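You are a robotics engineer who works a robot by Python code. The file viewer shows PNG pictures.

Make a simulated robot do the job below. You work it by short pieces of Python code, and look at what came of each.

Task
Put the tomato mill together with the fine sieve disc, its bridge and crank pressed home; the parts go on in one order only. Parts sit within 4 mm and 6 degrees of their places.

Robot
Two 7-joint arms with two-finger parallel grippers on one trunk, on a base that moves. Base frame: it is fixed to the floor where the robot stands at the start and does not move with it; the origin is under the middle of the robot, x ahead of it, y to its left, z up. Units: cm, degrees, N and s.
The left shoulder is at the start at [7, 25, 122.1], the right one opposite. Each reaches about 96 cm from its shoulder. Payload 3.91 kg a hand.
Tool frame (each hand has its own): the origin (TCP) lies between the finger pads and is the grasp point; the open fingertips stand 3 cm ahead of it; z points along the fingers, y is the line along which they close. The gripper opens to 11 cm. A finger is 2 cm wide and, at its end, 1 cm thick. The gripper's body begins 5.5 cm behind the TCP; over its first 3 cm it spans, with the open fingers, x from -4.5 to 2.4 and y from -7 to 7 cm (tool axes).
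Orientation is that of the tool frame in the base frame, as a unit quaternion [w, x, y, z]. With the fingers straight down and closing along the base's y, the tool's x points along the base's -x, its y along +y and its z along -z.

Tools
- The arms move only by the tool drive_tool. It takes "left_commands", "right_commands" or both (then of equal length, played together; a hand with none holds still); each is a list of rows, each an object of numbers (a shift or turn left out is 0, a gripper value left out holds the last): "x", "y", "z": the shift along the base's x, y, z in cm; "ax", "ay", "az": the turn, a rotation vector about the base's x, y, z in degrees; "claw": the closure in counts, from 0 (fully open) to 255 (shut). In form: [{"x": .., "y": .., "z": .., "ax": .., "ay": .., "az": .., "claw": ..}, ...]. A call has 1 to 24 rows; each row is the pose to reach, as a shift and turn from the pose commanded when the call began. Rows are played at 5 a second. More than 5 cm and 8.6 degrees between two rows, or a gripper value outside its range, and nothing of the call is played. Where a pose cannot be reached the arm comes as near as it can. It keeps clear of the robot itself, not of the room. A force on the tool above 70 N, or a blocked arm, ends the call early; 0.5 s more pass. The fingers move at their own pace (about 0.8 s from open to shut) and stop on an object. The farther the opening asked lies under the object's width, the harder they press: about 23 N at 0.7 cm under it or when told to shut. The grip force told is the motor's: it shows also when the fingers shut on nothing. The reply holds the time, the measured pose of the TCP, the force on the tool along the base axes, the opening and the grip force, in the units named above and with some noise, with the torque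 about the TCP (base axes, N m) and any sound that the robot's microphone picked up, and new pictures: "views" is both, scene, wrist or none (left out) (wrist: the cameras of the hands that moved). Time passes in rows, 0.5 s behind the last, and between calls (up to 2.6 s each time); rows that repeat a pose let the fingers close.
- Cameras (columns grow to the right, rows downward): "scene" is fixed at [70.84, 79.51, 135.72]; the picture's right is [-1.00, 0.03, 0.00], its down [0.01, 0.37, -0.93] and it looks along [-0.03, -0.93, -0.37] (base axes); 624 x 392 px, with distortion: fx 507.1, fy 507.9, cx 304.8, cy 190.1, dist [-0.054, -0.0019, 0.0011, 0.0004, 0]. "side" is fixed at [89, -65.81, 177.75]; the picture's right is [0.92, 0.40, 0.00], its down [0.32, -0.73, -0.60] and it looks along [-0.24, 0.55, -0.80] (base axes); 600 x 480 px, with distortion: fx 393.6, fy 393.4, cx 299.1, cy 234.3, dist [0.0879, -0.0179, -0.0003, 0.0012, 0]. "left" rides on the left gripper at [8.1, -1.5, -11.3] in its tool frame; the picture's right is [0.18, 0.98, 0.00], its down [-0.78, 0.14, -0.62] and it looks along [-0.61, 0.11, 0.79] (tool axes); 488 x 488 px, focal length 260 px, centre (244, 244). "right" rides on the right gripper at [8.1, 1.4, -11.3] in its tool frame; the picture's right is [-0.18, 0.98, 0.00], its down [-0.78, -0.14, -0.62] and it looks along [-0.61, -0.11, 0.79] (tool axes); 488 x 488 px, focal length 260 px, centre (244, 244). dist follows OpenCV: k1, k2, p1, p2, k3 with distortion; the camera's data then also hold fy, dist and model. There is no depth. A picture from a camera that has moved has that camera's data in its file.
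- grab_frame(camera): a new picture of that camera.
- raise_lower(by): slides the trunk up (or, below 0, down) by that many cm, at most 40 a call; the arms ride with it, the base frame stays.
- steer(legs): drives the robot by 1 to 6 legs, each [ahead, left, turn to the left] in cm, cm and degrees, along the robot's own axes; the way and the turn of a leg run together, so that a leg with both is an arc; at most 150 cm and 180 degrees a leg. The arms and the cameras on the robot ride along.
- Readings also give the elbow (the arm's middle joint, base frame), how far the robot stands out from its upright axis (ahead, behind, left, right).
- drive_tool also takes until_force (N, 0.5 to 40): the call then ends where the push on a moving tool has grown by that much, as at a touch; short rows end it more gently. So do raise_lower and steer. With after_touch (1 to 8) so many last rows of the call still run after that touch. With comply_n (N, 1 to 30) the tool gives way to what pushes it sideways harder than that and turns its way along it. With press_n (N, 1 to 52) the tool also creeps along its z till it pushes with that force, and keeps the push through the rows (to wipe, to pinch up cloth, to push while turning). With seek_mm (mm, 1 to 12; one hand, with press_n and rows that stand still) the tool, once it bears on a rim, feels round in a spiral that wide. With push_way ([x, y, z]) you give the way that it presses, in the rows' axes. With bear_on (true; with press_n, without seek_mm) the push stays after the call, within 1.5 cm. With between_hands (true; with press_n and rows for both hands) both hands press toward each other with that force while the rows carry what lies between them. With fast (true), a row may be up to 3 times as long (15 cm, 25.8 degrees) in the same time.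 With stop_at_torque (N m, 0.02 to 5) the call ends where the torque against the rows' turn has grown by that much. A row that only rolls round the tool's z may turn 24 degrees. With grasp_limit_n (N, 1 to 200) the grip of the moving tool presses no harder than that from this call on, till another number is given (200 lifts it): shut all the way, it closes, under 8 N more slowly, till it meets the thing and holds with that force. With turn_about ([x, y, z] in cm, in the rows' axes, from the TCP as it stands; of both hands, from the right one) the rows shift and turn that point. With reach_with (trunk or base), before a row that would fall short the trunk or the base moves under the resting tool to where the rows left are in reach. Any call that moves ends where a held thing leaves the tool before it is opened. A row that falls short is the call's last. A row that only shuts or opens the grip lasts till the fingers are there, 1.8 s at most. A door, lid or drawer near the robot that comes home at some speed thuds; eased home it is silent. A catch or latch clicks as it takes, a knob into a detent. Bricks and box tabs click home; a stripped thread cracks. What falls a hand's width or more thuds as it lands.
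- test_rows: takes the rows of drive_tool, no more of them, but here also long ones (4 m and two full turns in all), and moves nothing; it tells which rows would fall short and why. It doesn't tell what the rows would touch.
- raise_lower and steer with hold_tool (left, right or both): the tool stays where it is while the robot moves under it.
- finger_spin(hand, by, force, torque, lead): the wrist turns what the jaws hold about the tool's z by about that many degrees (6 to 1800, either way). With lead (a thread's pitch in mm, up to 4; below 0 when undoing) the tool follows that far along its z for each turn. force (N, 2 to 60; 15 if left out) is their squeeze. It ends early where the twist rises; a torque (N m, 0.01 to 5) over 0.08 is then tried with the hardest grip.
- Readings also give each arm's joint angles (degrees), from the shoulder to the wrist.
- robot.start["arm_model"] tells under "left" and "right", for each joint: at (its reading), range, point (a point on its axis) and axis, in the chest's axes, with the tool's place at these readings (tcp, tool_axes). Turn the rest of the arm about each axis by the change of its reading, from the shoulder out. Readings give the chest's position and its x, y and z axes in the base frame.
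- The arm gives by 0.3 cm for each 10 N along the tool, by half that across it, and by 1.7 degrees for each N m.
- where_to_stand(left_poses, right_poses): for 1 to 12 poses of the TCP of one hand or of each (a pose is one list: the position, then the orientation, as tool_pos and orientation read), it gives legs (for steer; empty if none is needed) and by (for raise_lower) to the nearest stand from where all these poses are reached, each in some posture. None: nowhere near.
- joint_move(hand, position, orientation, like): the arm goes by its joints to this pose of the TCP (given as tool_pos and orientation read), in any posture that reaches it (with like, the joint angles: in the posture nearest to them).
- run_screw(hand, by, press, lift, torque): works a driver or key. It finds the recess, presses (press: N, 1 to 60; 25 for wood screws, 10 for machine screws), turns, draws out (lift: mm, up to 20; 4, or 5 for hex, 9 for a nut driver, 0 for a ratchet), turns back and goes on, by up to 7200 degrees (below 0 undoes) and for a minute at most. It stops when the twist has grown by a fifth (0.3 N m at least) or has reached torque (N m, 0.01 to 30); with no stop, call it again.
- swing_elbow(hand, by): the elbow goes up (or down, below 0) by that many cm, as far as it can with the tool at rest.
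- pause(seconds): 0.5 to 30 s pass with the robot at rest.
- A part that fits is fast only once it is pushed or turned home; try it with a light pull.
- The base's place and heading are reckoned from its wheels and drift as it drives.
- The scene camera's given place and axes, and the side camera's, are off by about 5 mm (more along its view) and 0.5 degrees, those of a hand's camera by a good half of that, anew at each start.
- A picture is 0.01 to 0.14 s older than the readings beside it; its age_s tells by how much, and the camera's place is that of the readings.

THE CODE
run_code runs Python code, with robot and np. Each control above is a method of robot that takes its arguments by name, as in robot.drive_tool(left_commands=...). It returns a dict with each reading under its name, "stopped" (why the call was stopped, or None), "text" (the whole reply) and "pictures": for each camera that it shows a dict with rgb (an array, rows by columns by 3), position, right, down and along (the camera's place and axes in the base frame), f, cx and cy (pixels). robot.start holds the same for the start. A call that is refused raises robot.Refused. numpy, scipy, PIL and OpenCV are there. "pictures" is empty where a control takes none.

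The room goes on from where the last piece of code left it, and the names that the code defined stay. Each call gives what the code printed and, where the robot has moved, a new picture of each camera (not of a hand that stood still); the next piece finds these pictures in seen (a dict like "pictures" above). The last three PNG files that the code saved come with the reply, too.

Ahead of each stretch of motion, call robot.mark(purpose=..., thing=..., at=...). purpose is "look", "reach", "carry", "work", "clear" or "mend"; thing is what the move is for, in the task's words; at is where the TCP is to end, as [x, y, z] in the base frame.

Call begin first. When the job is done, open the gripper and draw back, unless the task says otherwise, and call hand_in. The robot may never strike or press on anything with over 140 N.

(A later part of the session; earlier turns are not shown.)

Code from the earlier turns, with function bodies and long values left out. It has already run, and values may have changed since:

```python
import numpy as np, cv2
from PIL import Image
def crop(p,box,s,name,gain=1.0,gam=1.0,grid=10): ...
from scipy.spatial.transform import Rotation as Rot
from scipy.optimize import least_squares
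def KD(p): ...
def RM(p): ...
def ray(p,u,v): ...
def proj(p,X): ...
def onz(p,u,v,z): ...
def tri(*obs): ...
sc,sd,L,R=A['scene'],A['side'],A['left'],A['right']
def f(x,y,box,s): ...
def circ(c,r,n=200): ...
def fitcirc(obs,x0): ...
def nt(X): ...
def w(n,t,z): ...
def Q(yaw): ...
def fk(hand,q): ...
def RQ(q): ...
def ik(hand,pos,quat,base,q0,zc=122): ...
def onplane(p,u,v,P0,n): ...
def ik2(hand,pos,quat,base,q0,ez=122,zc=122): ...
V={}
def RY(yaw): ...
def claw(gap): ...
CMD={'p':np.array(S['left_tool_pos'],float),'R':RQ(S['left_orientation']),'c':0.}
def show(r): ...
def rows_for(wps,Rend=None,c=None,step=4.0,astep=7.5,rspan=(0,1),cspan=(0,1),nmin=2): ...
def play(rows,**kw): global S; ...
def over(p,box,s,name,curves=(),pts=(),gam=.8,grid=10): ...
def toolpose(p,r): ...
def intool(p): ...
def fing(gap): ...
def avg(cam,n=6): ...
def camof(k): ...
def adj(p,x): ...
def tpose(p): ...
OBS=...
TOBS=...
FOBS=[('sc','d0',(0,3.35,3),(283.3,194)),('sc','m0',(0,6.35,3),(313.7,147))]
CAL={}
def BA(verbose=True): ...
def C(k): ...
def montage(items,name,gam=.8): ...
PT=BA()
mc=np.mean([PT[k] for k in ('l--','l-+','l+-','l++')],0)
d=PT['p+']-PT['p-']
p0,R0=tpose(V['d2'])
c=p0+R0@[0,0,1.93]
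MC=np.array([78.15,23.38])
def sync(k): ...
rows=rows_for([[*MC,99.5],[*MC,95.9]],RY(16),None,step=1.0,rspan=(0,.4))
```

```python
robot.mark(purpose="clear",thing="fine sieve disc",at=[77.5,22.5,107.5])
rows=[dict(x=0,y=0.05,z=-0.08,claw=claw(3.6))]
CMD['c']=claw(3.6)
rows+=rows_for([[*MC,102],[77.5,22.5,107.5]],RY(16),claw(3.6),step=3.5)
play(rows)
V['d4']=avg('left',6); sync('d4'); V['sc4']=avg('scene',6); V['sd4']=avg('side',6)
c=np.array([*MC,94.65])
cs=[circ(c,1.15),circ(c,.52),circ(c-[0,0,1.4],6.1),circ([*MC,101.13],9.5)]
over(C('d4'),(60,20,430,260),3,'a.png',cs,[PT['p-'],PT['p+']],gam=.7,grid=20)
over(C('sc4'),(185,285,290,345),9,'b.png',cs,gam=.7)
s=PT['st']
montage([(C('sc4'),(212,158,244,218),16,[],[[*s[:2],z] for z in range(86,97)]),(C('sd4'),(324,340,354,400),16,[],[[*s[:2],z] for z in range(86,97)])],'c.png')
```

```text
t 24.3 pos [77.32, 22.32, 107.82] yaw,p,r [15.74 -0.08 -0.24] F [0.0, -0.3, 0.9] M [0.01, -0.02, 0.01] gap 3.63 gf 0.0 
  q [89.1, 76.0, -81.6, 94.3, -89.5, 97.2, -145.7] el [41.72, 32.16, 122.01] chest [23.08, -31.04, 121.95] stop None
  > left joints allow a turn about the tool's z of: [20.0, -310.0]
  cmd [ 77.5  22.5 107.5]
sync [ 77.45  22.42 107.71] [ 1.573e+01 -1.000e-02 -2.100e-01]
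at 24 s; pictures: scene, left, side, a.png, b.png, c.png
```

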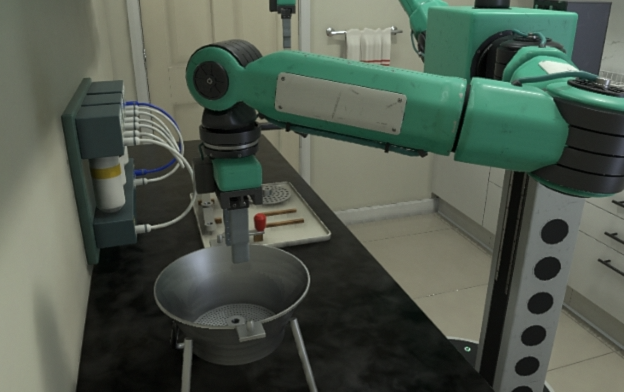

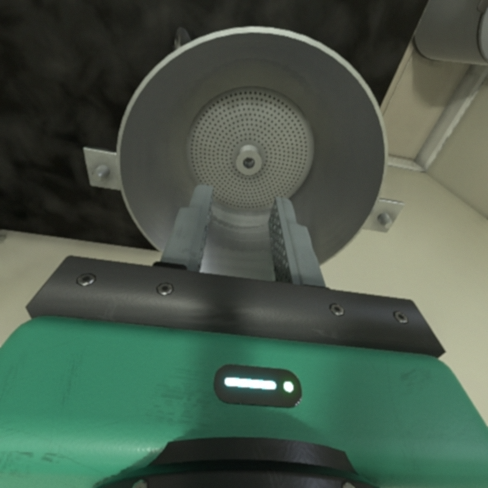

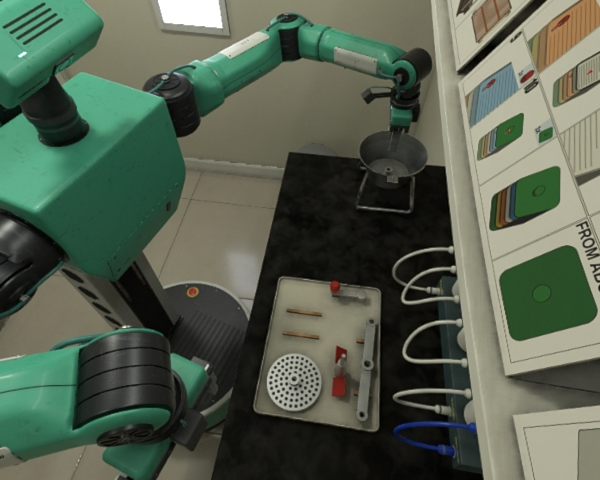

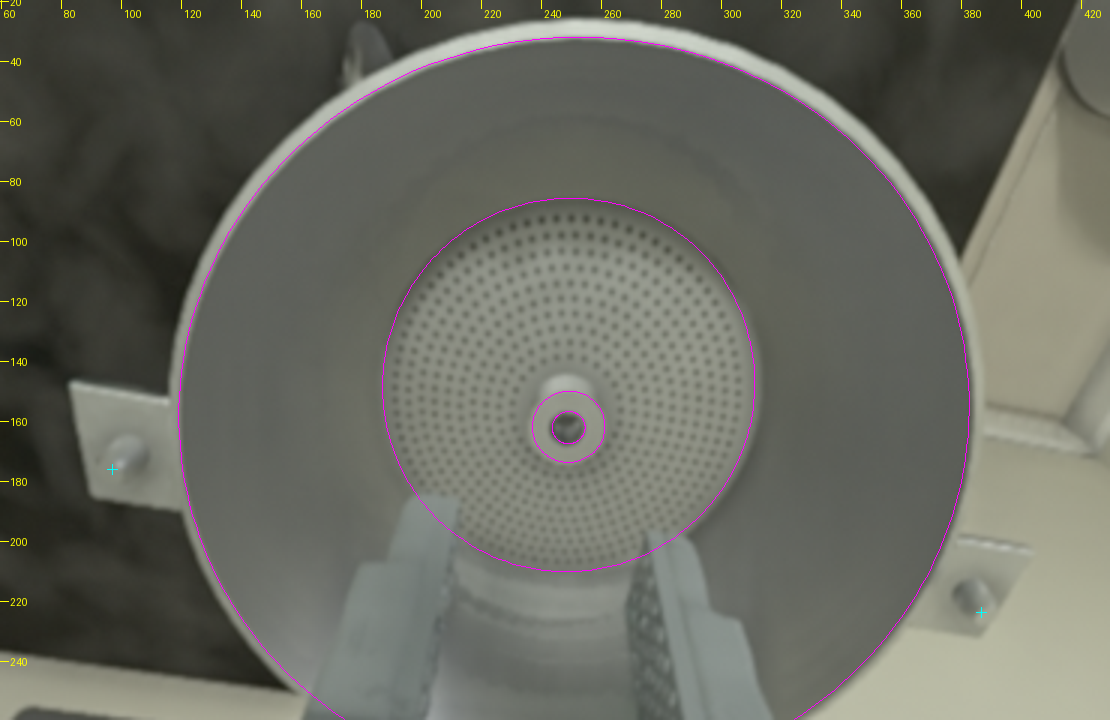

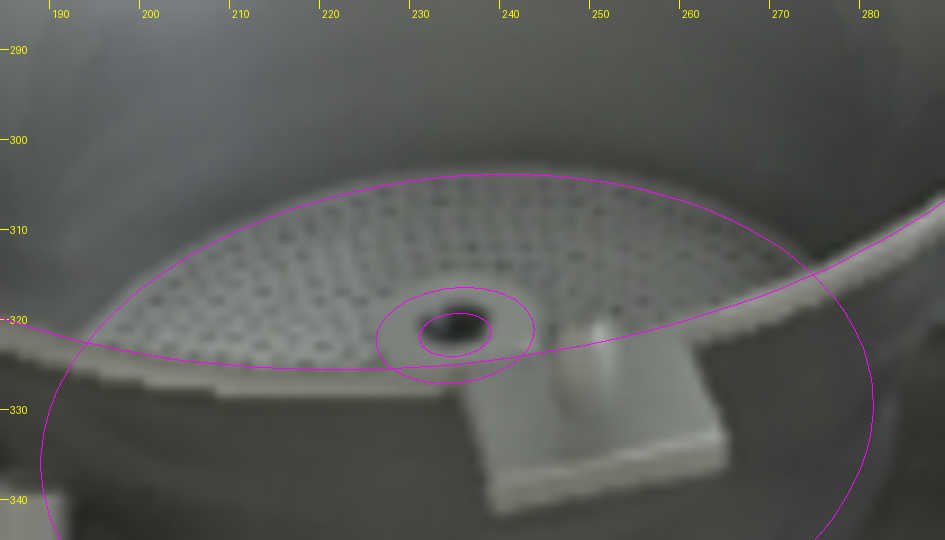

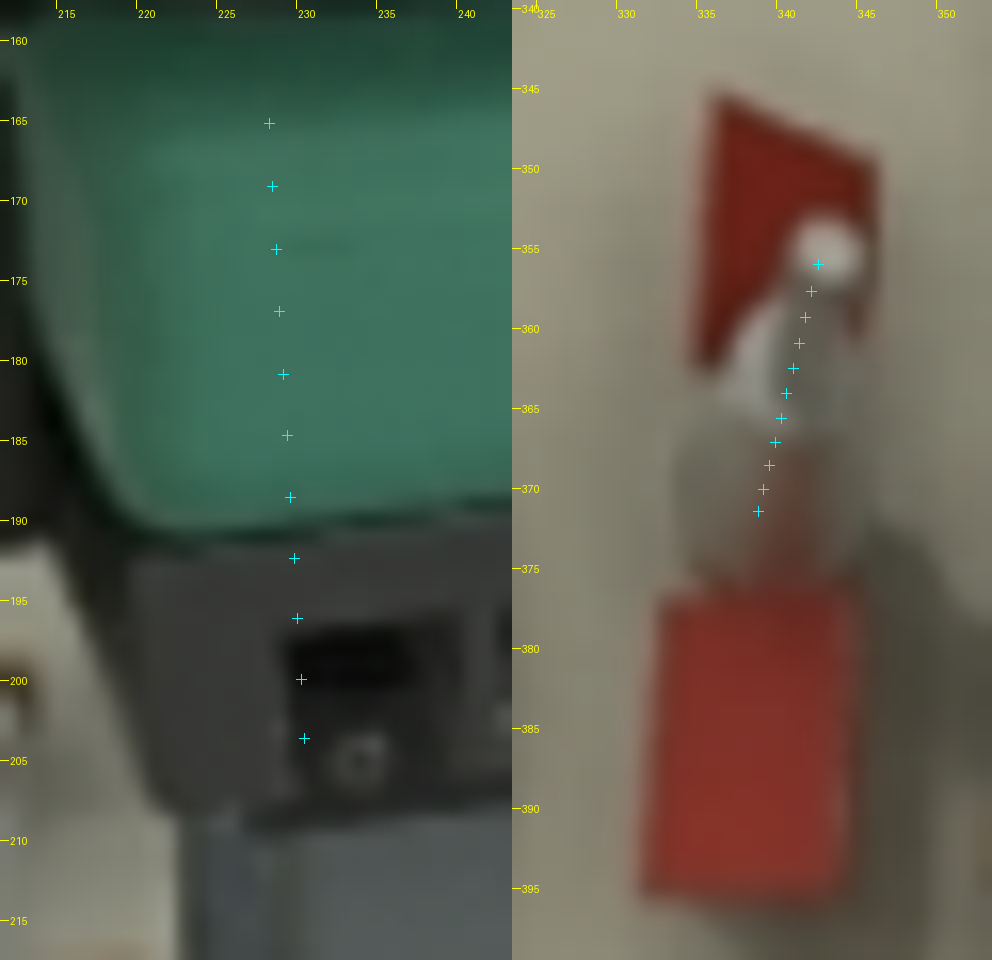

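```python
OBS['hole']={'d4':(248.6,162.2),'sc4':(235,320.9)}
OBS['l--']['d4']=(82.3,146.5); OBS['l-+']['d4']=(89.7,184.8); OBS['l+-']['d4']=(404,203); OBS['l++']['d4']=(386.8,231.8)
PT=BA()
s=PT['st']
robot.mark(purpose="reach",thing="paddle with its shaft",at=[85.45,-36.05,95.5])
rows=rows_for([[77.5,5,107.5],[81.5,-24,104.5],[85.45,-36.05,101]],RY(16),claw(3.6),step=4.6)
print(len(rows),robot.test_rows(left_commands=rows)['text'])
play(rows)
V['p0']=avg('left',8); sync('p0'); V['sc5']=avg('scene',6); V['R2']=avg('right',6)
ax_=[[*s[:2],z] for z in range(86,97)]
over(C('p0'),(160,110,330,250),6.5,'a.png',[],ax_)
montage([(C('sc'),(212,158,244,218),16,[],ax_),(C('R2'),(380,135,440,195),16,[],ax_)],'b.png')
```

```text
fine [ 73.05 -28.77  87.67] {'d0': [-0.4, 0.1], 'sc': [-0.2, -0.0], 'sd': [-0.1, -0.3], 'R1': [-0.2, -0.1], 'd1': [0.3, -0.0]}
coarse [ 76.77 -42.08  87.67] {'d0': [0.0, -0.0], 'sc': [-0.4, 0.0], 'sd': [-0.2, 0.1], 'R1': [0.1, -0.0]}
b- [ 92.82 -42.83  87.62] {'d0': [0.1, -0.1], 'sc': [0.0, -0.4], 'sd': [0.1, 0.1]}
b+ [ 88.49 -21.99  87.57] {'m0': [0.0, 0.2], 'sc': [0.2, -0.1], 'sd': [0.3, -0.1], 'R1': [-0.2, -0.2]}
b0 [ 90.7  -32.34  87.98] {'sc': [0.0, -0.1], 'sd': [0.2, -0.1], 'R1': [-0.1, -0.1]}
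ch [ 84.   -16.12  87.72] {'m0': [-0.3, -0.1], 'sc': [-0.1, 0.3], 'sd': [0.3, -0.2]}
bl1 [ 85.73 -41.5   85.92] {'d0': [-0.0, -0.1], 'R1': [0.0, -0.0], 'sd': [0.2, -0.1]}
bl2 [ 88.26 -40.81  87.61] {'d0': [0.1, 0.0], 'R1': [-0.3, 0.1], 'sd': [-0.0, -0.2], 'sc': [0.1, -0.1]}
st [ 85.44 -36.07  96.26] {'sc': [0.3, 0.5], 'sd': [-0.5, 0.5], 'R1': [0.5, 0.6]}
p- [ 81.    13.21 102.31] {'d2': [-0.1, 0.1], 'sc': [0.0, 0.3], 'sd': [-0.3, -0.1]}
p+ [ 75.22  33.52 102.38] {'d2': [0.1, 0.1], 'm0': [-0.2, -0.2], 'sc': [-0.0, 0.1]}
l-- [ 80.1   11.62 101.05] {'d2': [-0.2, -0.6], 'm0': [0.9, -0.0], 'sd': [0.3, 0.4], 'd4': [0.1, 0.8]}
l-+ [ 82.79  12.42 101.11] {'d2': [-0.7, -0.3], 'm0': [0.9, -0.6], 'sc': [-0.3, 0.5], 'sd': [-0.2, 0.0], 'd4': [0.3, 0.6]}
l+- [ 73.59  34.32 101.18] {'d2': [0.6, -0.3], 'm0': [-0.3, 0.1], 'sc': [-0.7, 0.0], 'd4': [-0.3, 0.1]}
l++ [ 76.25  35.15 101.16] {'d2': [0.4, -0.1], 'm0': [0.3, 0.0], 'sc': [0.4, 0.1], 'd4': [-1.0, 0.3]}
hole [78.16 23.33 94.73] {'d4': [-0.0, 0.0], 'sc4': [0.0, 0.0]}
[[1.5, 0.4], [1.0, 0.4], [-1.1, 0.4], [-1.1, 0.4], [1.4, -0.2], [-0.9, -0.7], [-0.6, -0.3]] [[0.2, -0.3], [0.3, -0.2], [0.5, -1.2]]
{'L': [0.13, 0.01, 0.16, 0.23, -0.09, 0.13], 'sc': [0.17, 0.02, 0.52, -0.08, -0.19, -0.03], 'sd': [-0.28, 0.19, -0.33, 0.15, 0.08, 0.09], 'R': [0.0, 0.28, 0.04, 0.34, 0.23, 0.08]}
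17 every row is in reach
t 28.8 pos [85.65, -35.97, 100.88] yaw,p,r [15.74  0.05 -0.34] F [0.5, -0.1, -0.8] M [-0.02, -0.01, 0.03] gap 3.63 gf 0.0 
  q [86.5, 8.9, -87.7, 77.2, -93.9, 90.6, -95.8] el [69.65, -2.1, 119.97] chest [23.21, -31.27, 122.08] stop None
  > left joints allow a turn about the tool's z of: [70.0, -270.0]
  cmd [ 85.45 -36.05 101.  ]
sync [ 85.65 -35.88 100.89] [15.7   0.04 -0.26]
at 29 s; pictures: scene, left, side, a.png, b.png
```

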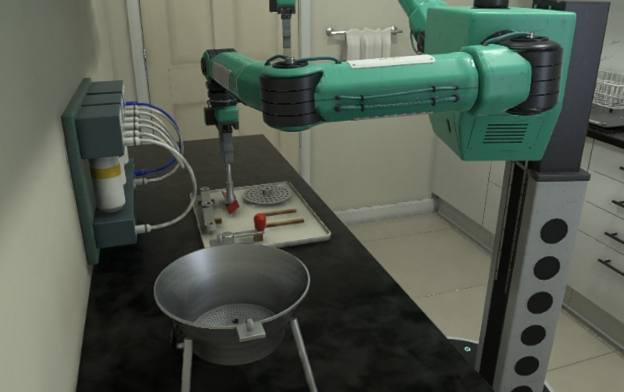

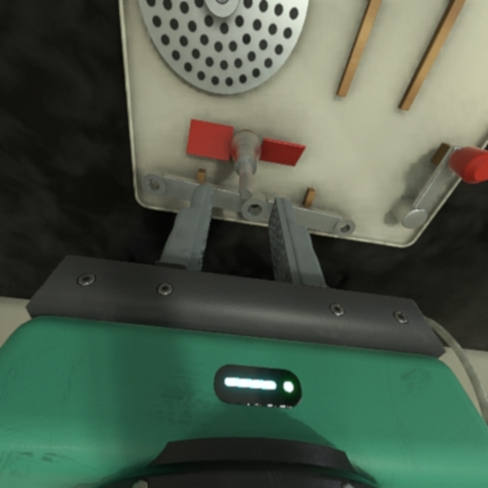

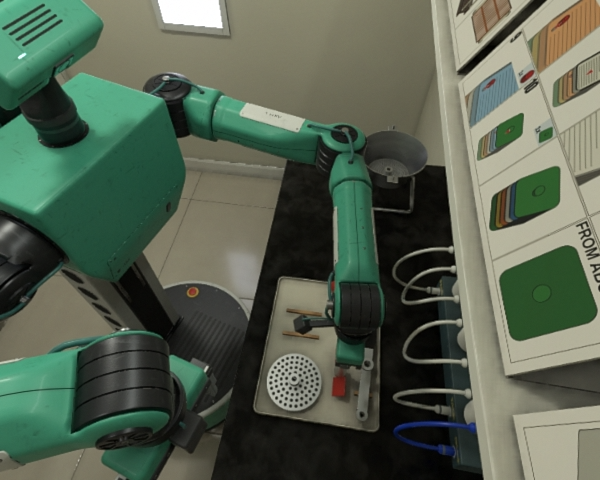

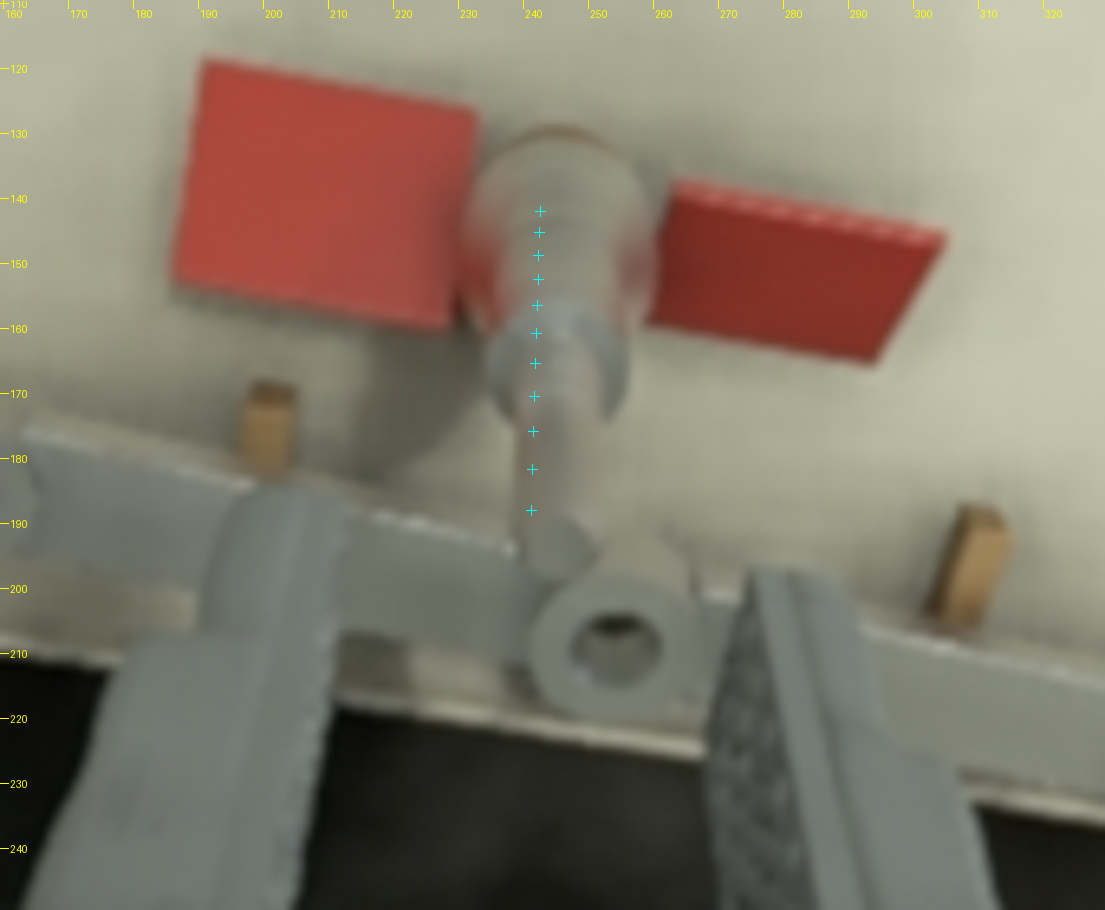

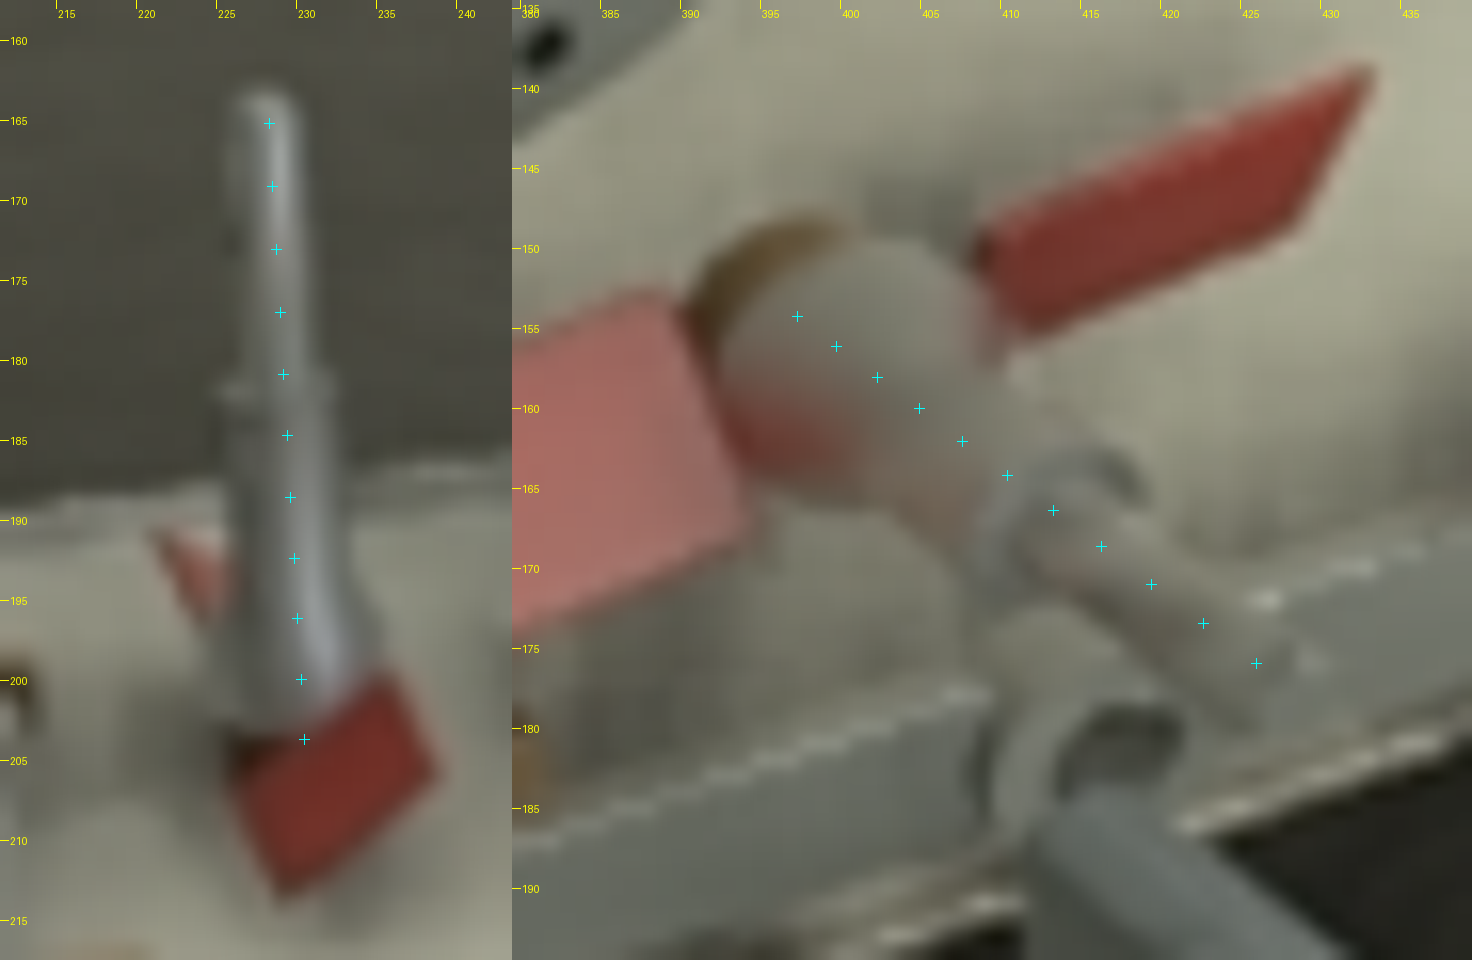

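```python
montage([(C('p0'),(135,165,175,205),12,[],[PT['b-']]),(C('p0'),(325,208,365,248),12,[],[PT['b+']]),(C('p0'),(228,180,272,224),12,[],[PT['b0']])],'a.png',gam=1)
montage([(C('p0'),(385,130,488,240),9,[],[PT['ch']])],'b.png',gam=1)
p0,R0=tpose(V['p0'])
over(C('sc5'),(190,90,260,180),11,'c.png',[np.array(c)@R0.T+p0 for c in fing(3.63)])
```

```text
at 29 s; pictures: a.png, b.png, c.png
```

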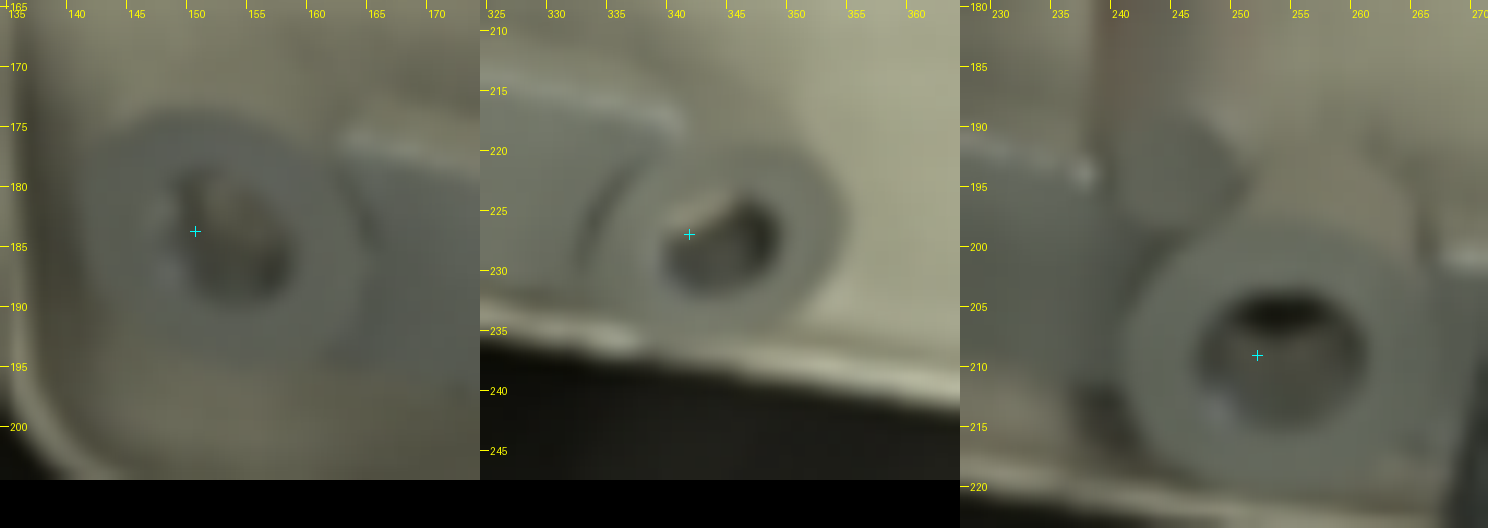

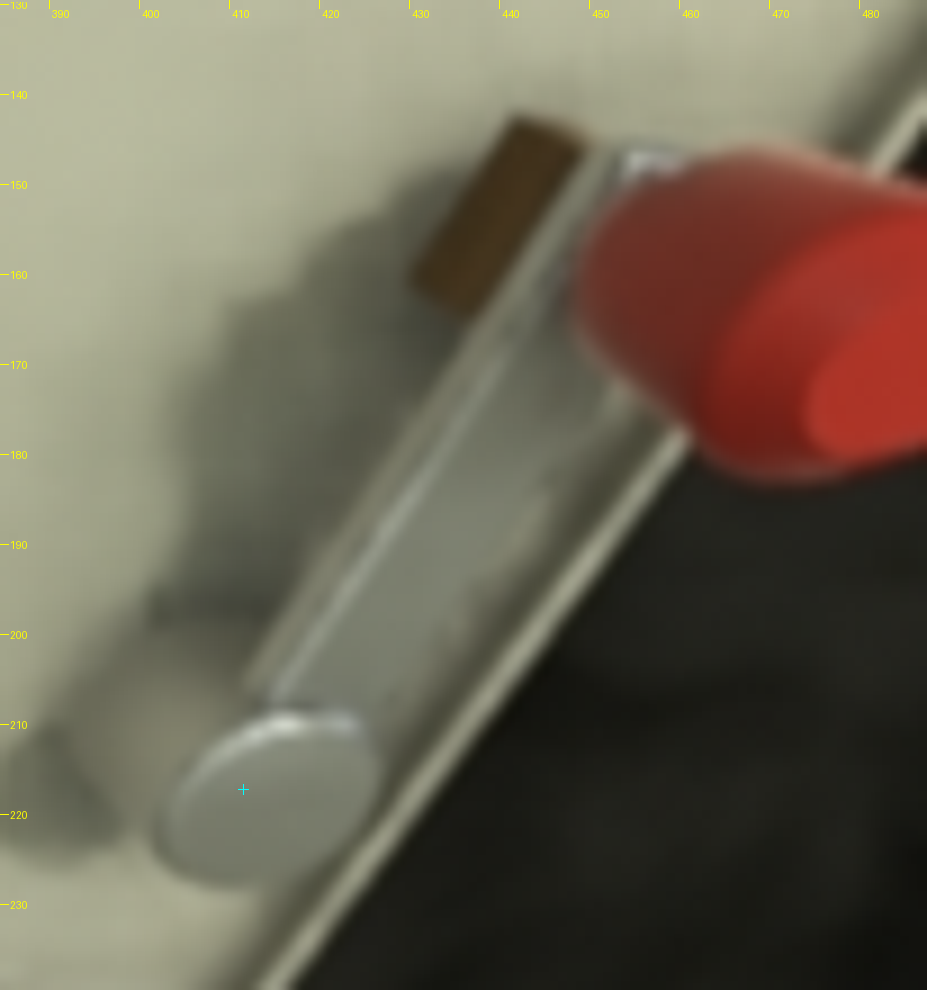

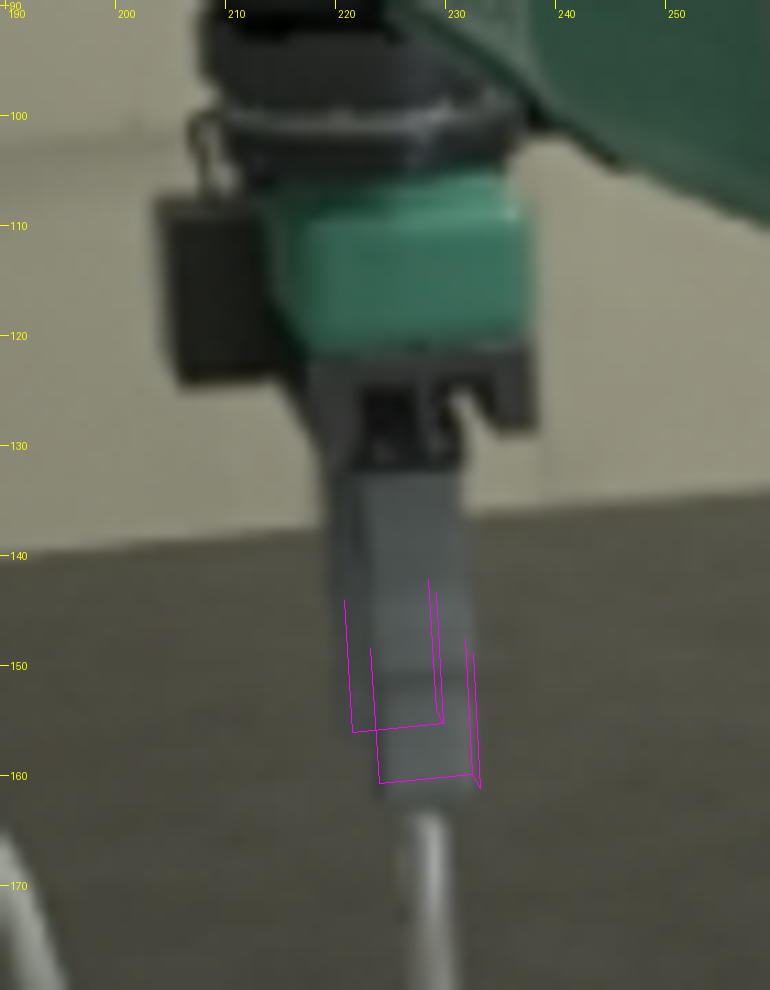

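```python
OBS['st']['p0']=(244.7,193.7); OBS['st']['sc']=(228,163.6); del OBS['st']['R1']
OBS['bl1']['p0']=(190.5,118); OBS['bl2']['p0']=(185.7,153.2)
OBS['bl3']={'p0':(305.5,146),'R1':(433.5,138.5),'sd':(335.8,345),'sc':(239,205.7)}
OBS['bl4']={'p0':(294.3,166),'R1':(428.7,149),'sd':(346.5,349.2),'sc':(229,214)}
OBS['b0']['p0']=(254.2,209.4); OBS['b-']['p0']=(152.8,184.7); OBS['b+']['p0']=(344.2,227.8); OBS['ch']['p0']=(414,218.7)
OBS['coarse']
FOBS.append(('sc','p0',(0,2.65,3),(228.4,162)))
VO={}
def BA(verbose=True):
    names=list(OBS); cams=['L','sc','sd','R']
    lv=sorted({k for n in names for k in OBS[n] if camof(k)=='L'})
    X0=[tri(*[(V[k],*uv) for k,uv in OBS[n].items()])[0] for n in names]
    sig={'L':[.25,.25,.4,.3,.3,.3],'sc':[.6,.6,1,.5,.5,.5],'sd':[.6,.6,1,.5,.5,.5],'R':[.3,.3,.4,.4,.4,.4]}
    lite={k:{a:b for a,b in v.items() if a not in('rgb','flt')} for k,v in V.items()}
    o=24+3*len(lv)
    def res(x,pr=False):
        Cc={c:x[6*i:6*i+6] for i,c in enumerate(cams)}; vo=dict(zip(lv,x[24:o].reshape(-1,3))); Xs=x[o:].reshape(-1,3); out=[]; cache={}
        def G(k):
            if k not in cache:
                q=adj(lite[k],Cc[camof(k)]); q['position']=q['position']+vo.get(k,0); cache[k]=q
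            return cache[k]
        for n,X in zip(names,Xs):
            es={k:proj(G(k),X)[0]-uv for k,uv in OBS[n].items()}; out+= [e/.5 for e in es.values()]
            if pr: print(n,X.round(2),{k:e.round(1).tolist() for k,e in es.items()})
        q=adj(intool(lite['d0']),Cc['L'])
        e1=[proj(q,X)[0]-uv for X,uv in TOBS]; out+=[e/1.0 for e in e1]
        e2=[]
        for k,l,X,uv in FOBS:
            p0,R0=tpose(lite[l]); e2.append(proj(G(k),p0+vo.get(l,0)+R0@X)[0]-uv)
        out+=[e/.6 for e in e2]
        if pr: print(np.round(e1,1).tolist(),np.round(e2,1).tolist()); print({c:Cc[c].round(2).tolist() for c in cams}); print({k:v.round(2).tolist() for k,v in vo.items()})
        out+=[Cc[c]/sig[c] for c in cams]+[v/.09 for v in vo.values()]
        return np.concatenate(out)
    s=least_squares(res,np.r_[np.zeros(o),np.ravel(X0)],loss='soft_l1',f_scale=2,max_nfev=15)
    res(s.x,verbose)
    for i,c in enumerate(cams): CAL[c]=s.x[6*i:6*i+6]
    VO.update(dict(zip(lv,s.x[24:o].reshape(-1,3))))
    return dict(zip(names,s.x[o:].reshape(-1,3)))
PT=BA()
print((PT['bl1']+PT['bl4'])/2,(PT['bl2']+PT['bl3'])/2)
```

```text
fine [ 73.01 -28.74  87.75] {'d0': [-0.2, -0.0], 'sc': [-0.1, 0.1], 'sd': [-0.1, -0.0], 'R1': [0.0, -0.1], 'd1': [0.1, 0.0]}
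coarse [ 76.72 -42.    87.77] {'d0': [-0.0, -0.1], 'sc': [-0.3, 0.1], 'sd': [-0.2, 0.2], 'R1': [0.4, 0.1]}
b- [ 92.71 -42.73  87.71] {'d0': [0.3, 0.2], 'sc': [0.0, -0.3], 'sd': [-0.0, 0.1], 'p0': [-0.2, -0.2]}
b+ [ 88.37 -21.95  87.66] {'m0': [-0.0, 0.1], 'sc': [0.3, 0.1], 'sd': [0.1, -0.0], 'R1': [0.2, -0.1], 'p0': [-0.2, 0.0]}
b0 [ 90.57 -32.28  88.04] {'sc': [0.2, 0.1], 'sd': [-0.1, 0.1], 'R1': [0.1, -0.1], 'p0': [-0.1, 0.1]}
ch [ 83.93 -16.06  87.86] {'m0': [-0.3, 0.1], 'sc': [-0.1, 0.3], 'sd': [0.3, -0.2], 'p0': [0.1, -0.2]}
bl1 [ 85.59 -41.43  86.03] {'d0': [-0.1, -0.3], 'R1': [0.2, -0.0], 'sd': [-0.1, -0.0], 'p0': [0.0, 0.2]}
bl2 [ 88.18 -40.73  87.69] {'d0': [0.2, 0.3], 'R1': [-0.1, 0.4], 'sd': [-0.0, -0.0], 'sc': [0.1, 0.0], 'p0': [-0.0, -0.3]}
st [ 85.43 -35.87  96.53] {'sc': [-0.1, -0.0], 'sd': [-0.0, -0.1], 'p0': [-0.0, -0.0]}
p- [ 80.93  13.16 102.41] {'d2': [-0.0, 0.0], 'sc': [-0.1, 0.0], 'sd': [-0.3, -0.0]}
p+ [ 75.15  33.42 102.47] {'d2': [0.0, 0.2], 'm0': [-0.3, -0.2], 'sc': [0.2, 0.1]}
l-- [ 79.99  11.63 101.23] {'d2': [0.0, -0.2], 'm0': [0.6, 0.2], 'sd': [0.3, 0.1], 'd4': [-0.2, 0.1]}
l-+ [ 82.7   12.4  101.24] {'d2': [-0.3, -0.1], 'm0': [0.6, -0.4], 'sc': [-0.4, 0.2], 'sd': [-0.2, 0.0], 'd4': [0.1, 0.2]}
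l+- [ 73.55  34.2  101.28] {'d2': [0.1, -0.1], 'm0': [-0.4, 0.2], 'sc': [-0.6, 0.0], 'd4': [0.3, -0.3]}
l++ [ 76.2   35.03 101.26] {'d2': [0.1, 0.1], 'm0': [0.2, 0.1], 'sc': [0.4, 0.1], 'd4': [-0.4, 0.0]}
hole [78.11 23.25 94.87] {'d4': [0.0, -0.1], 'sc4': [-0.1, -0.0]}
bl3 [ 82.7  -31.05  87.73] {'p0': [0.1, 0.0], 'R1': [-0.4, 0.1], 'sd': [0.2, -0.2], 'sc': [0.3, -0.1]}
bl4 [ 85.21 -30.33  85.98] {'p0': [0.2, 0.0], 'R1': [-0.3, -0.2], 'sd': [0.0, -0.0], 'sc': [-0.3, -0.2]}
[[1.4, 0.3], [0.9, 0.3], [-1.0, 0.5], [-1.0, 0.6], [1.3, -0.3], [-0.9, -0.7], [-0.6, -0.2]] [[0.1, 0.2], [-0.0, -0.0], [0.6, -1.0], [0.2, -0.4]]
{'L': [0.18, 0.05, 0.18, 0.07, 0.04, 0.18], 'sc': [0.18, 0.07, 1.04, -0.15, -0.18, -0.04], 'sd': [-0.21, -0.01, -0.25, 0.19, 0.14, 0.07], 'R': [0.05, 0.17, 0.22, 0.3, 0.1, 0.05]}
{'d0': [0.02, 0.05, -0.02], 'd1': [-0.01, 0.05, 0.01], 'd2': [-0.07, -0.06, 0.08], 'd4': [0.02, -0.03, 0.01], 'm0': [0.05, 0.07, -0.05], 'p0': [-0.02, -0.07, -0.03]}
[ 85.40199148 -35.88004461  86.0092621 ] [ 85.43663588 -35.88712731  87.71229767]
at 29 s; pictures: none, as the robot has not moved
```

```python
g=[85.44,-35.81,96.2]
robot.mark(purpose="reach",thing="paddle with its shaft",at=g)
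rows=rows_for([[85.44,-35.81,98.5],g],RY(16),claw(2.6),step=2.0)
rows.append({**rows[-1],'claw':255})
play(rows)
V['p1']=avg('left',6); sync('p1')
over(C('p1'),(140,120,350,270),5,'a.png',[],[PT[k] for k in('bl1','bl2','bl3','bl4','st')])
```

```text
t 30.3 pos [85.38, -35.8, 96.28] yaw,p,r [16.32 -0.5   0.28] F [-0.5, 0.0, -0.4] M [0.0, 0.01, 0.0] gap 0.94 gf 23.0 
  q [83.4, 8.7, -90.2, 76.9, -96.8, 87.4, -95.2] el [69.38, -2.55, 117.35] chest [23.2, -31.29, 122.08] stop None
  > left joints allow a turn about the tool's z of: [70.0, -270.0]
  cmd [ 85.44 -35.81  96.2 ]
sync [ 85.43 -35.95  96.3 ] [16.21 -0.44  0.21]
at 30 s; pictures: scene, left, side, a.png
```

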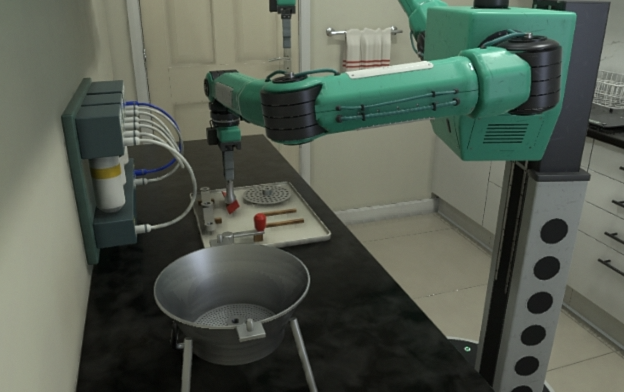

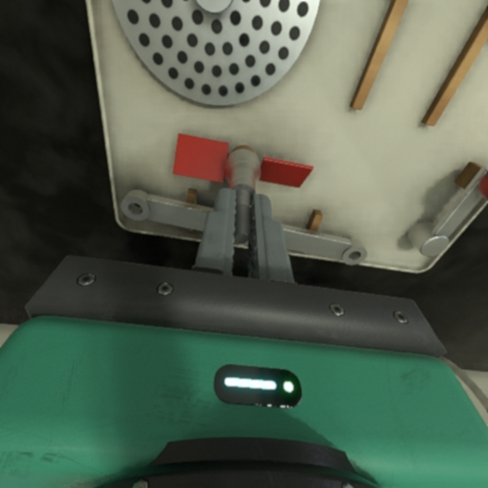

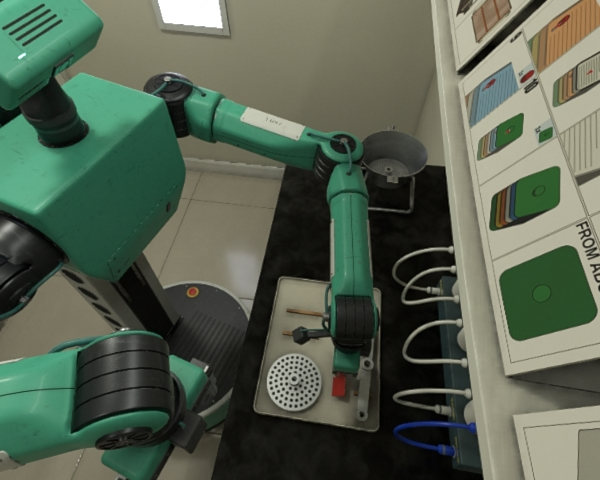

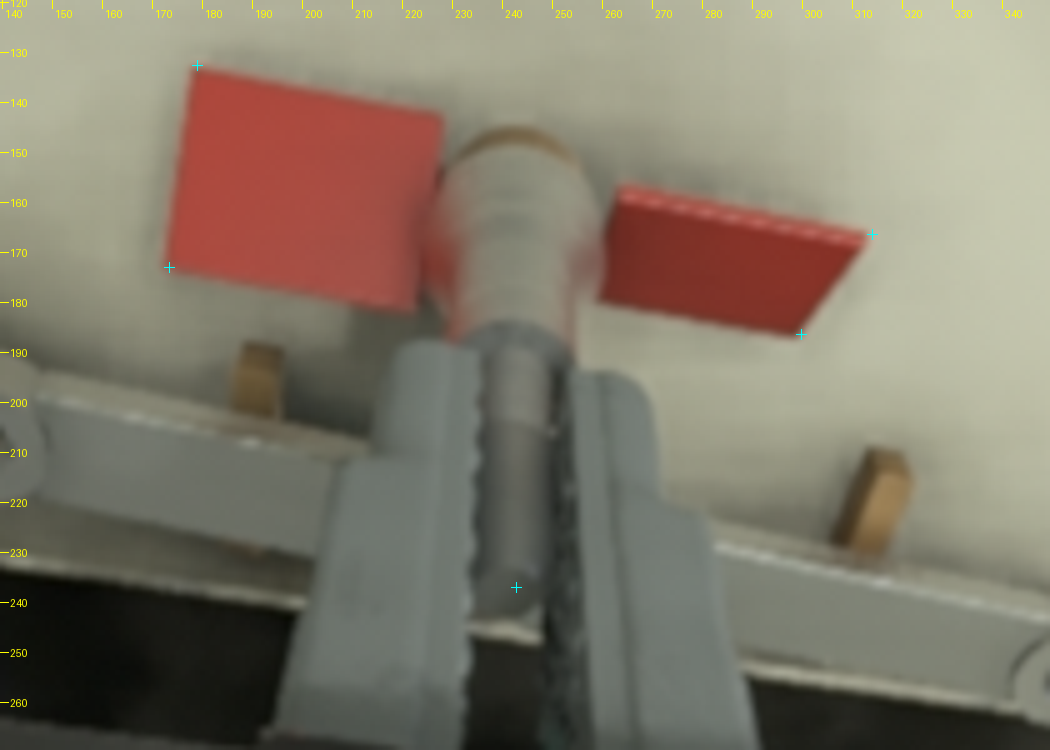

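```python
H=np.array([78.15,23.33])
robot.mark(purpose="carry",thing="paddle with its shaft",at=[*H,104])
p=CMD['p']
rows=rows_for([p+[0,0,3.5],w(70,-48,105),w(68,-20,113.6),w(71.5,-3,114),w(77,1.0,113.2),w(80.8,1.17,109.3),[*H,107.3]],RY(16),None,step=4.7,rspan=(.1,.9))
print(len(rows),robot.test_rows(left_commands=rows)['text'])
print([nt(p+[x['x'],x['y'],x['z']]).tolist() for x in rows])
assert len(rows)<=24
play(rows)
V['p2']=avg('left',6); sync('p2'); V['sc6']=avg('scene',6)
p0,R0=tpose(V['p2']); p1,R1=tpose(V['p1'])
mv=lambda X:p0+R0@R1.T@(np.array(X)-p1)
cs=[circ(PT['hole'],.52),circ(PT['hole']-[0,0,1.4],6.1)]
ps=[mv(PT[k]) for k in('bl1','bl2','bl3','bl4','st')]+[PT[k] for k in ('l--','l-+','l+-','l++')]
over(C('p2'),(60,20,430,260),3.2,'a.png',cs,ps,grid=20)
over(C('sc6'),(190,215,280,345),8,'b.png',cs,ps+[mv([85.42,-35.88,z]) for z in (85,86,87)])
```

```text
21 every row is in reach
[[72.4, -57.9, 98.4], [72.4, -57.8, 100.3], [71.9, -56.1, 101.9], [71.0, -52.8, 103.4], [70.1, -48.7, 104.7], [69.5, -45.1, 106.2], [68.9, -41.2, 107.8], [68.3, -37.0, 109.5], [67.8, -32.7, 111.0], [67.5, -28.2, 112.3], [67.6, -23.7, 113.2], [68.1, -19.4, 113.6], [68.9, -14.9, 113.8], [69.7, -10.4, 113.9], [70.7, -6.2, 114.0], [71.6, -2.8, 114.0], [74.4, -0.1, 113.7], [77.3, 1.1, 113.1], [79.5, 1.2, 111.2], [80.9, 1.2, 109.1], [81.5, 1.2, 107.3]]
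t 35.7 pos [77.93, 23.34, 107.37] yaw,p,r [16.1   0.36 -0.07] F [0.0, -0.8, -1.2] M [-0.04, 0.01, 0.01] gap 0.94 gf 23.1 
  q [89.1, 75.4, -82.1, 92.0, -89.9, 97.1, -147.1] el [41.96, 32.11, 122.1] chest [23.23, -31.04, 121.74] stop None
  > left joints allow a turn about the tool's z of: [20.0, -310.0]
  cmd [ 78.15  23.33 107.3 ]
sync [ 78.08  23.5  107.21] [16.07  0.41  0.06]
at 36 s; pictures: scene, left, side, a.png, b.png
```

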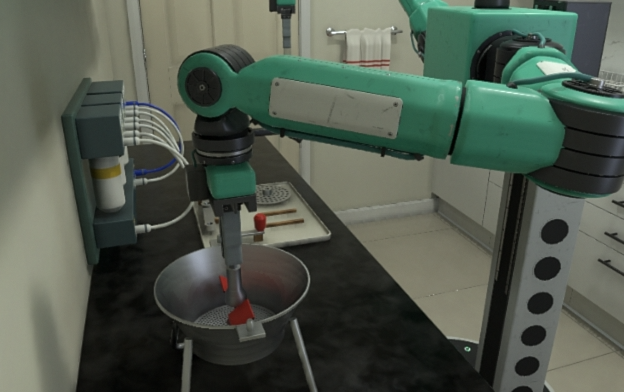

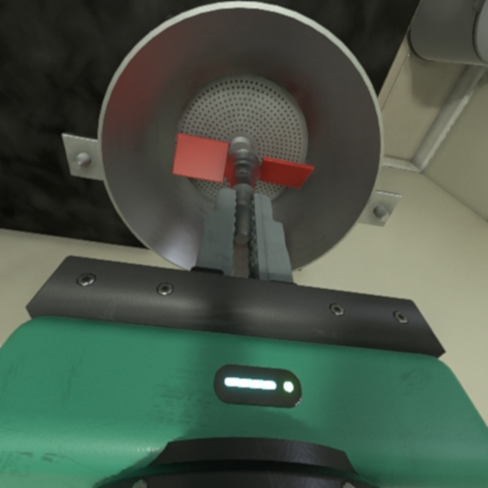

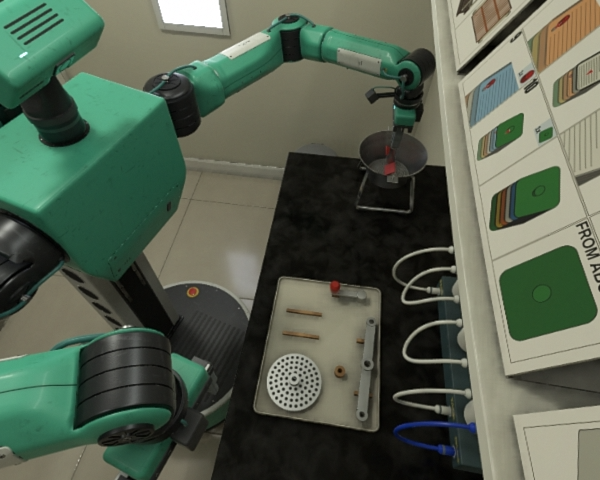

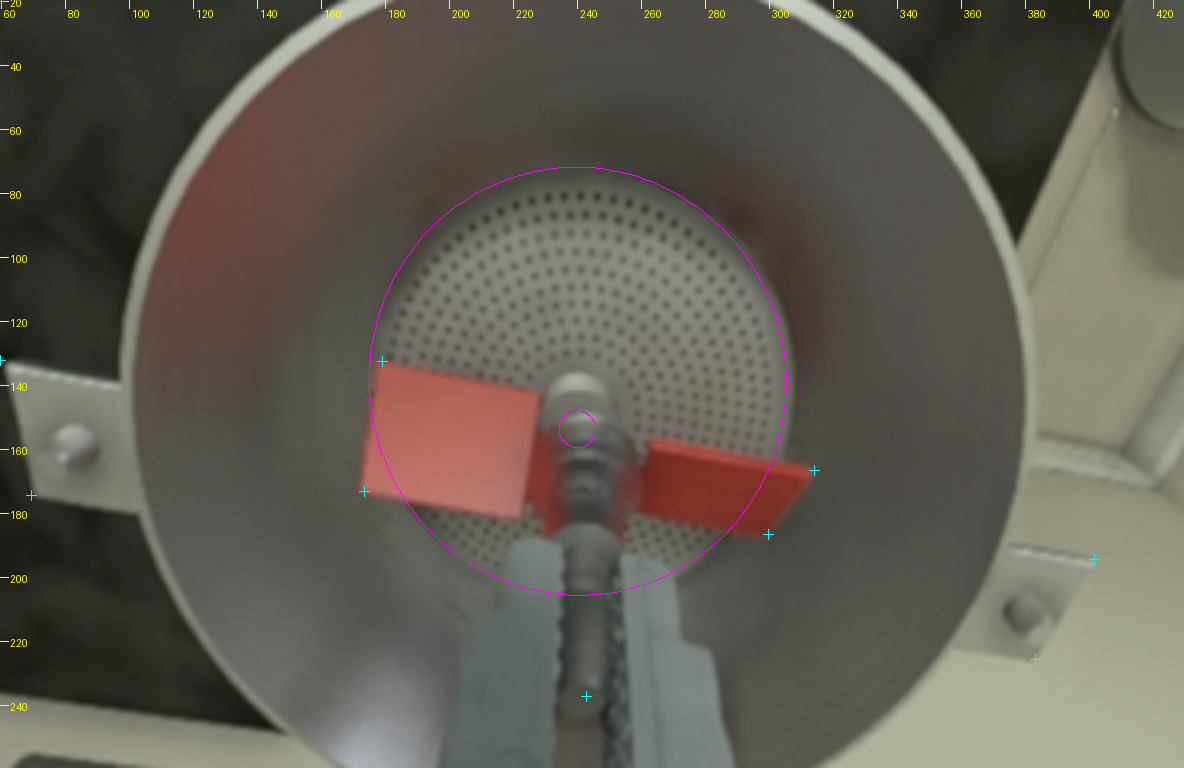

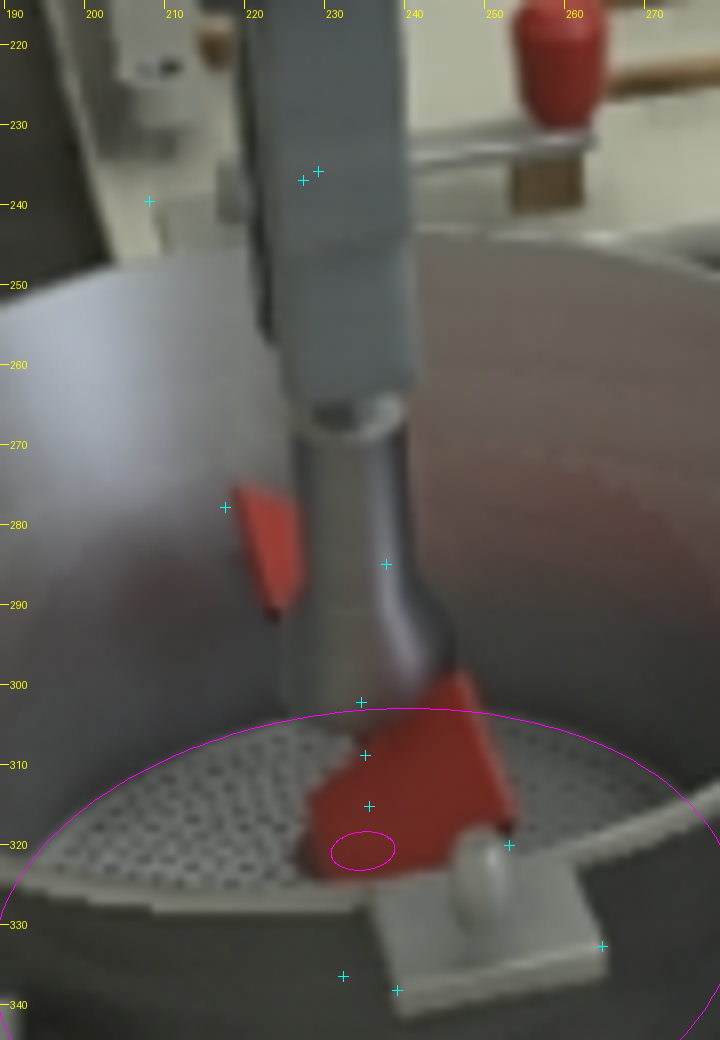

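```python
LK=('l--','l-+','l+-','l++')
def patches(k,names,half=10,s=18,name='a.png',cam=None):
    q=cam or C(k); it=[]
    for n in names:
        X=PT[n] if isinstance(n,str) else n
        u,v=np.round(proj(q,X)[0]).astype(int); print(n,proj(q,X)[0].round(1)); it.append((q,(int(u-half),int(v-half),int(u+half),int(v+half)),s,[],[X]))
    montage(it,name)
patches('p2',LK)
crop(V['p2'],(215,125,270,195),14,'b.png')
```

```text
l-- [ 59.5 132.2]
l-+ [ 69.4 174.3]
l+- [401.5 194.4]
l++ [383.  225.6]
at 36 s; pictures: a.png, b.png
```

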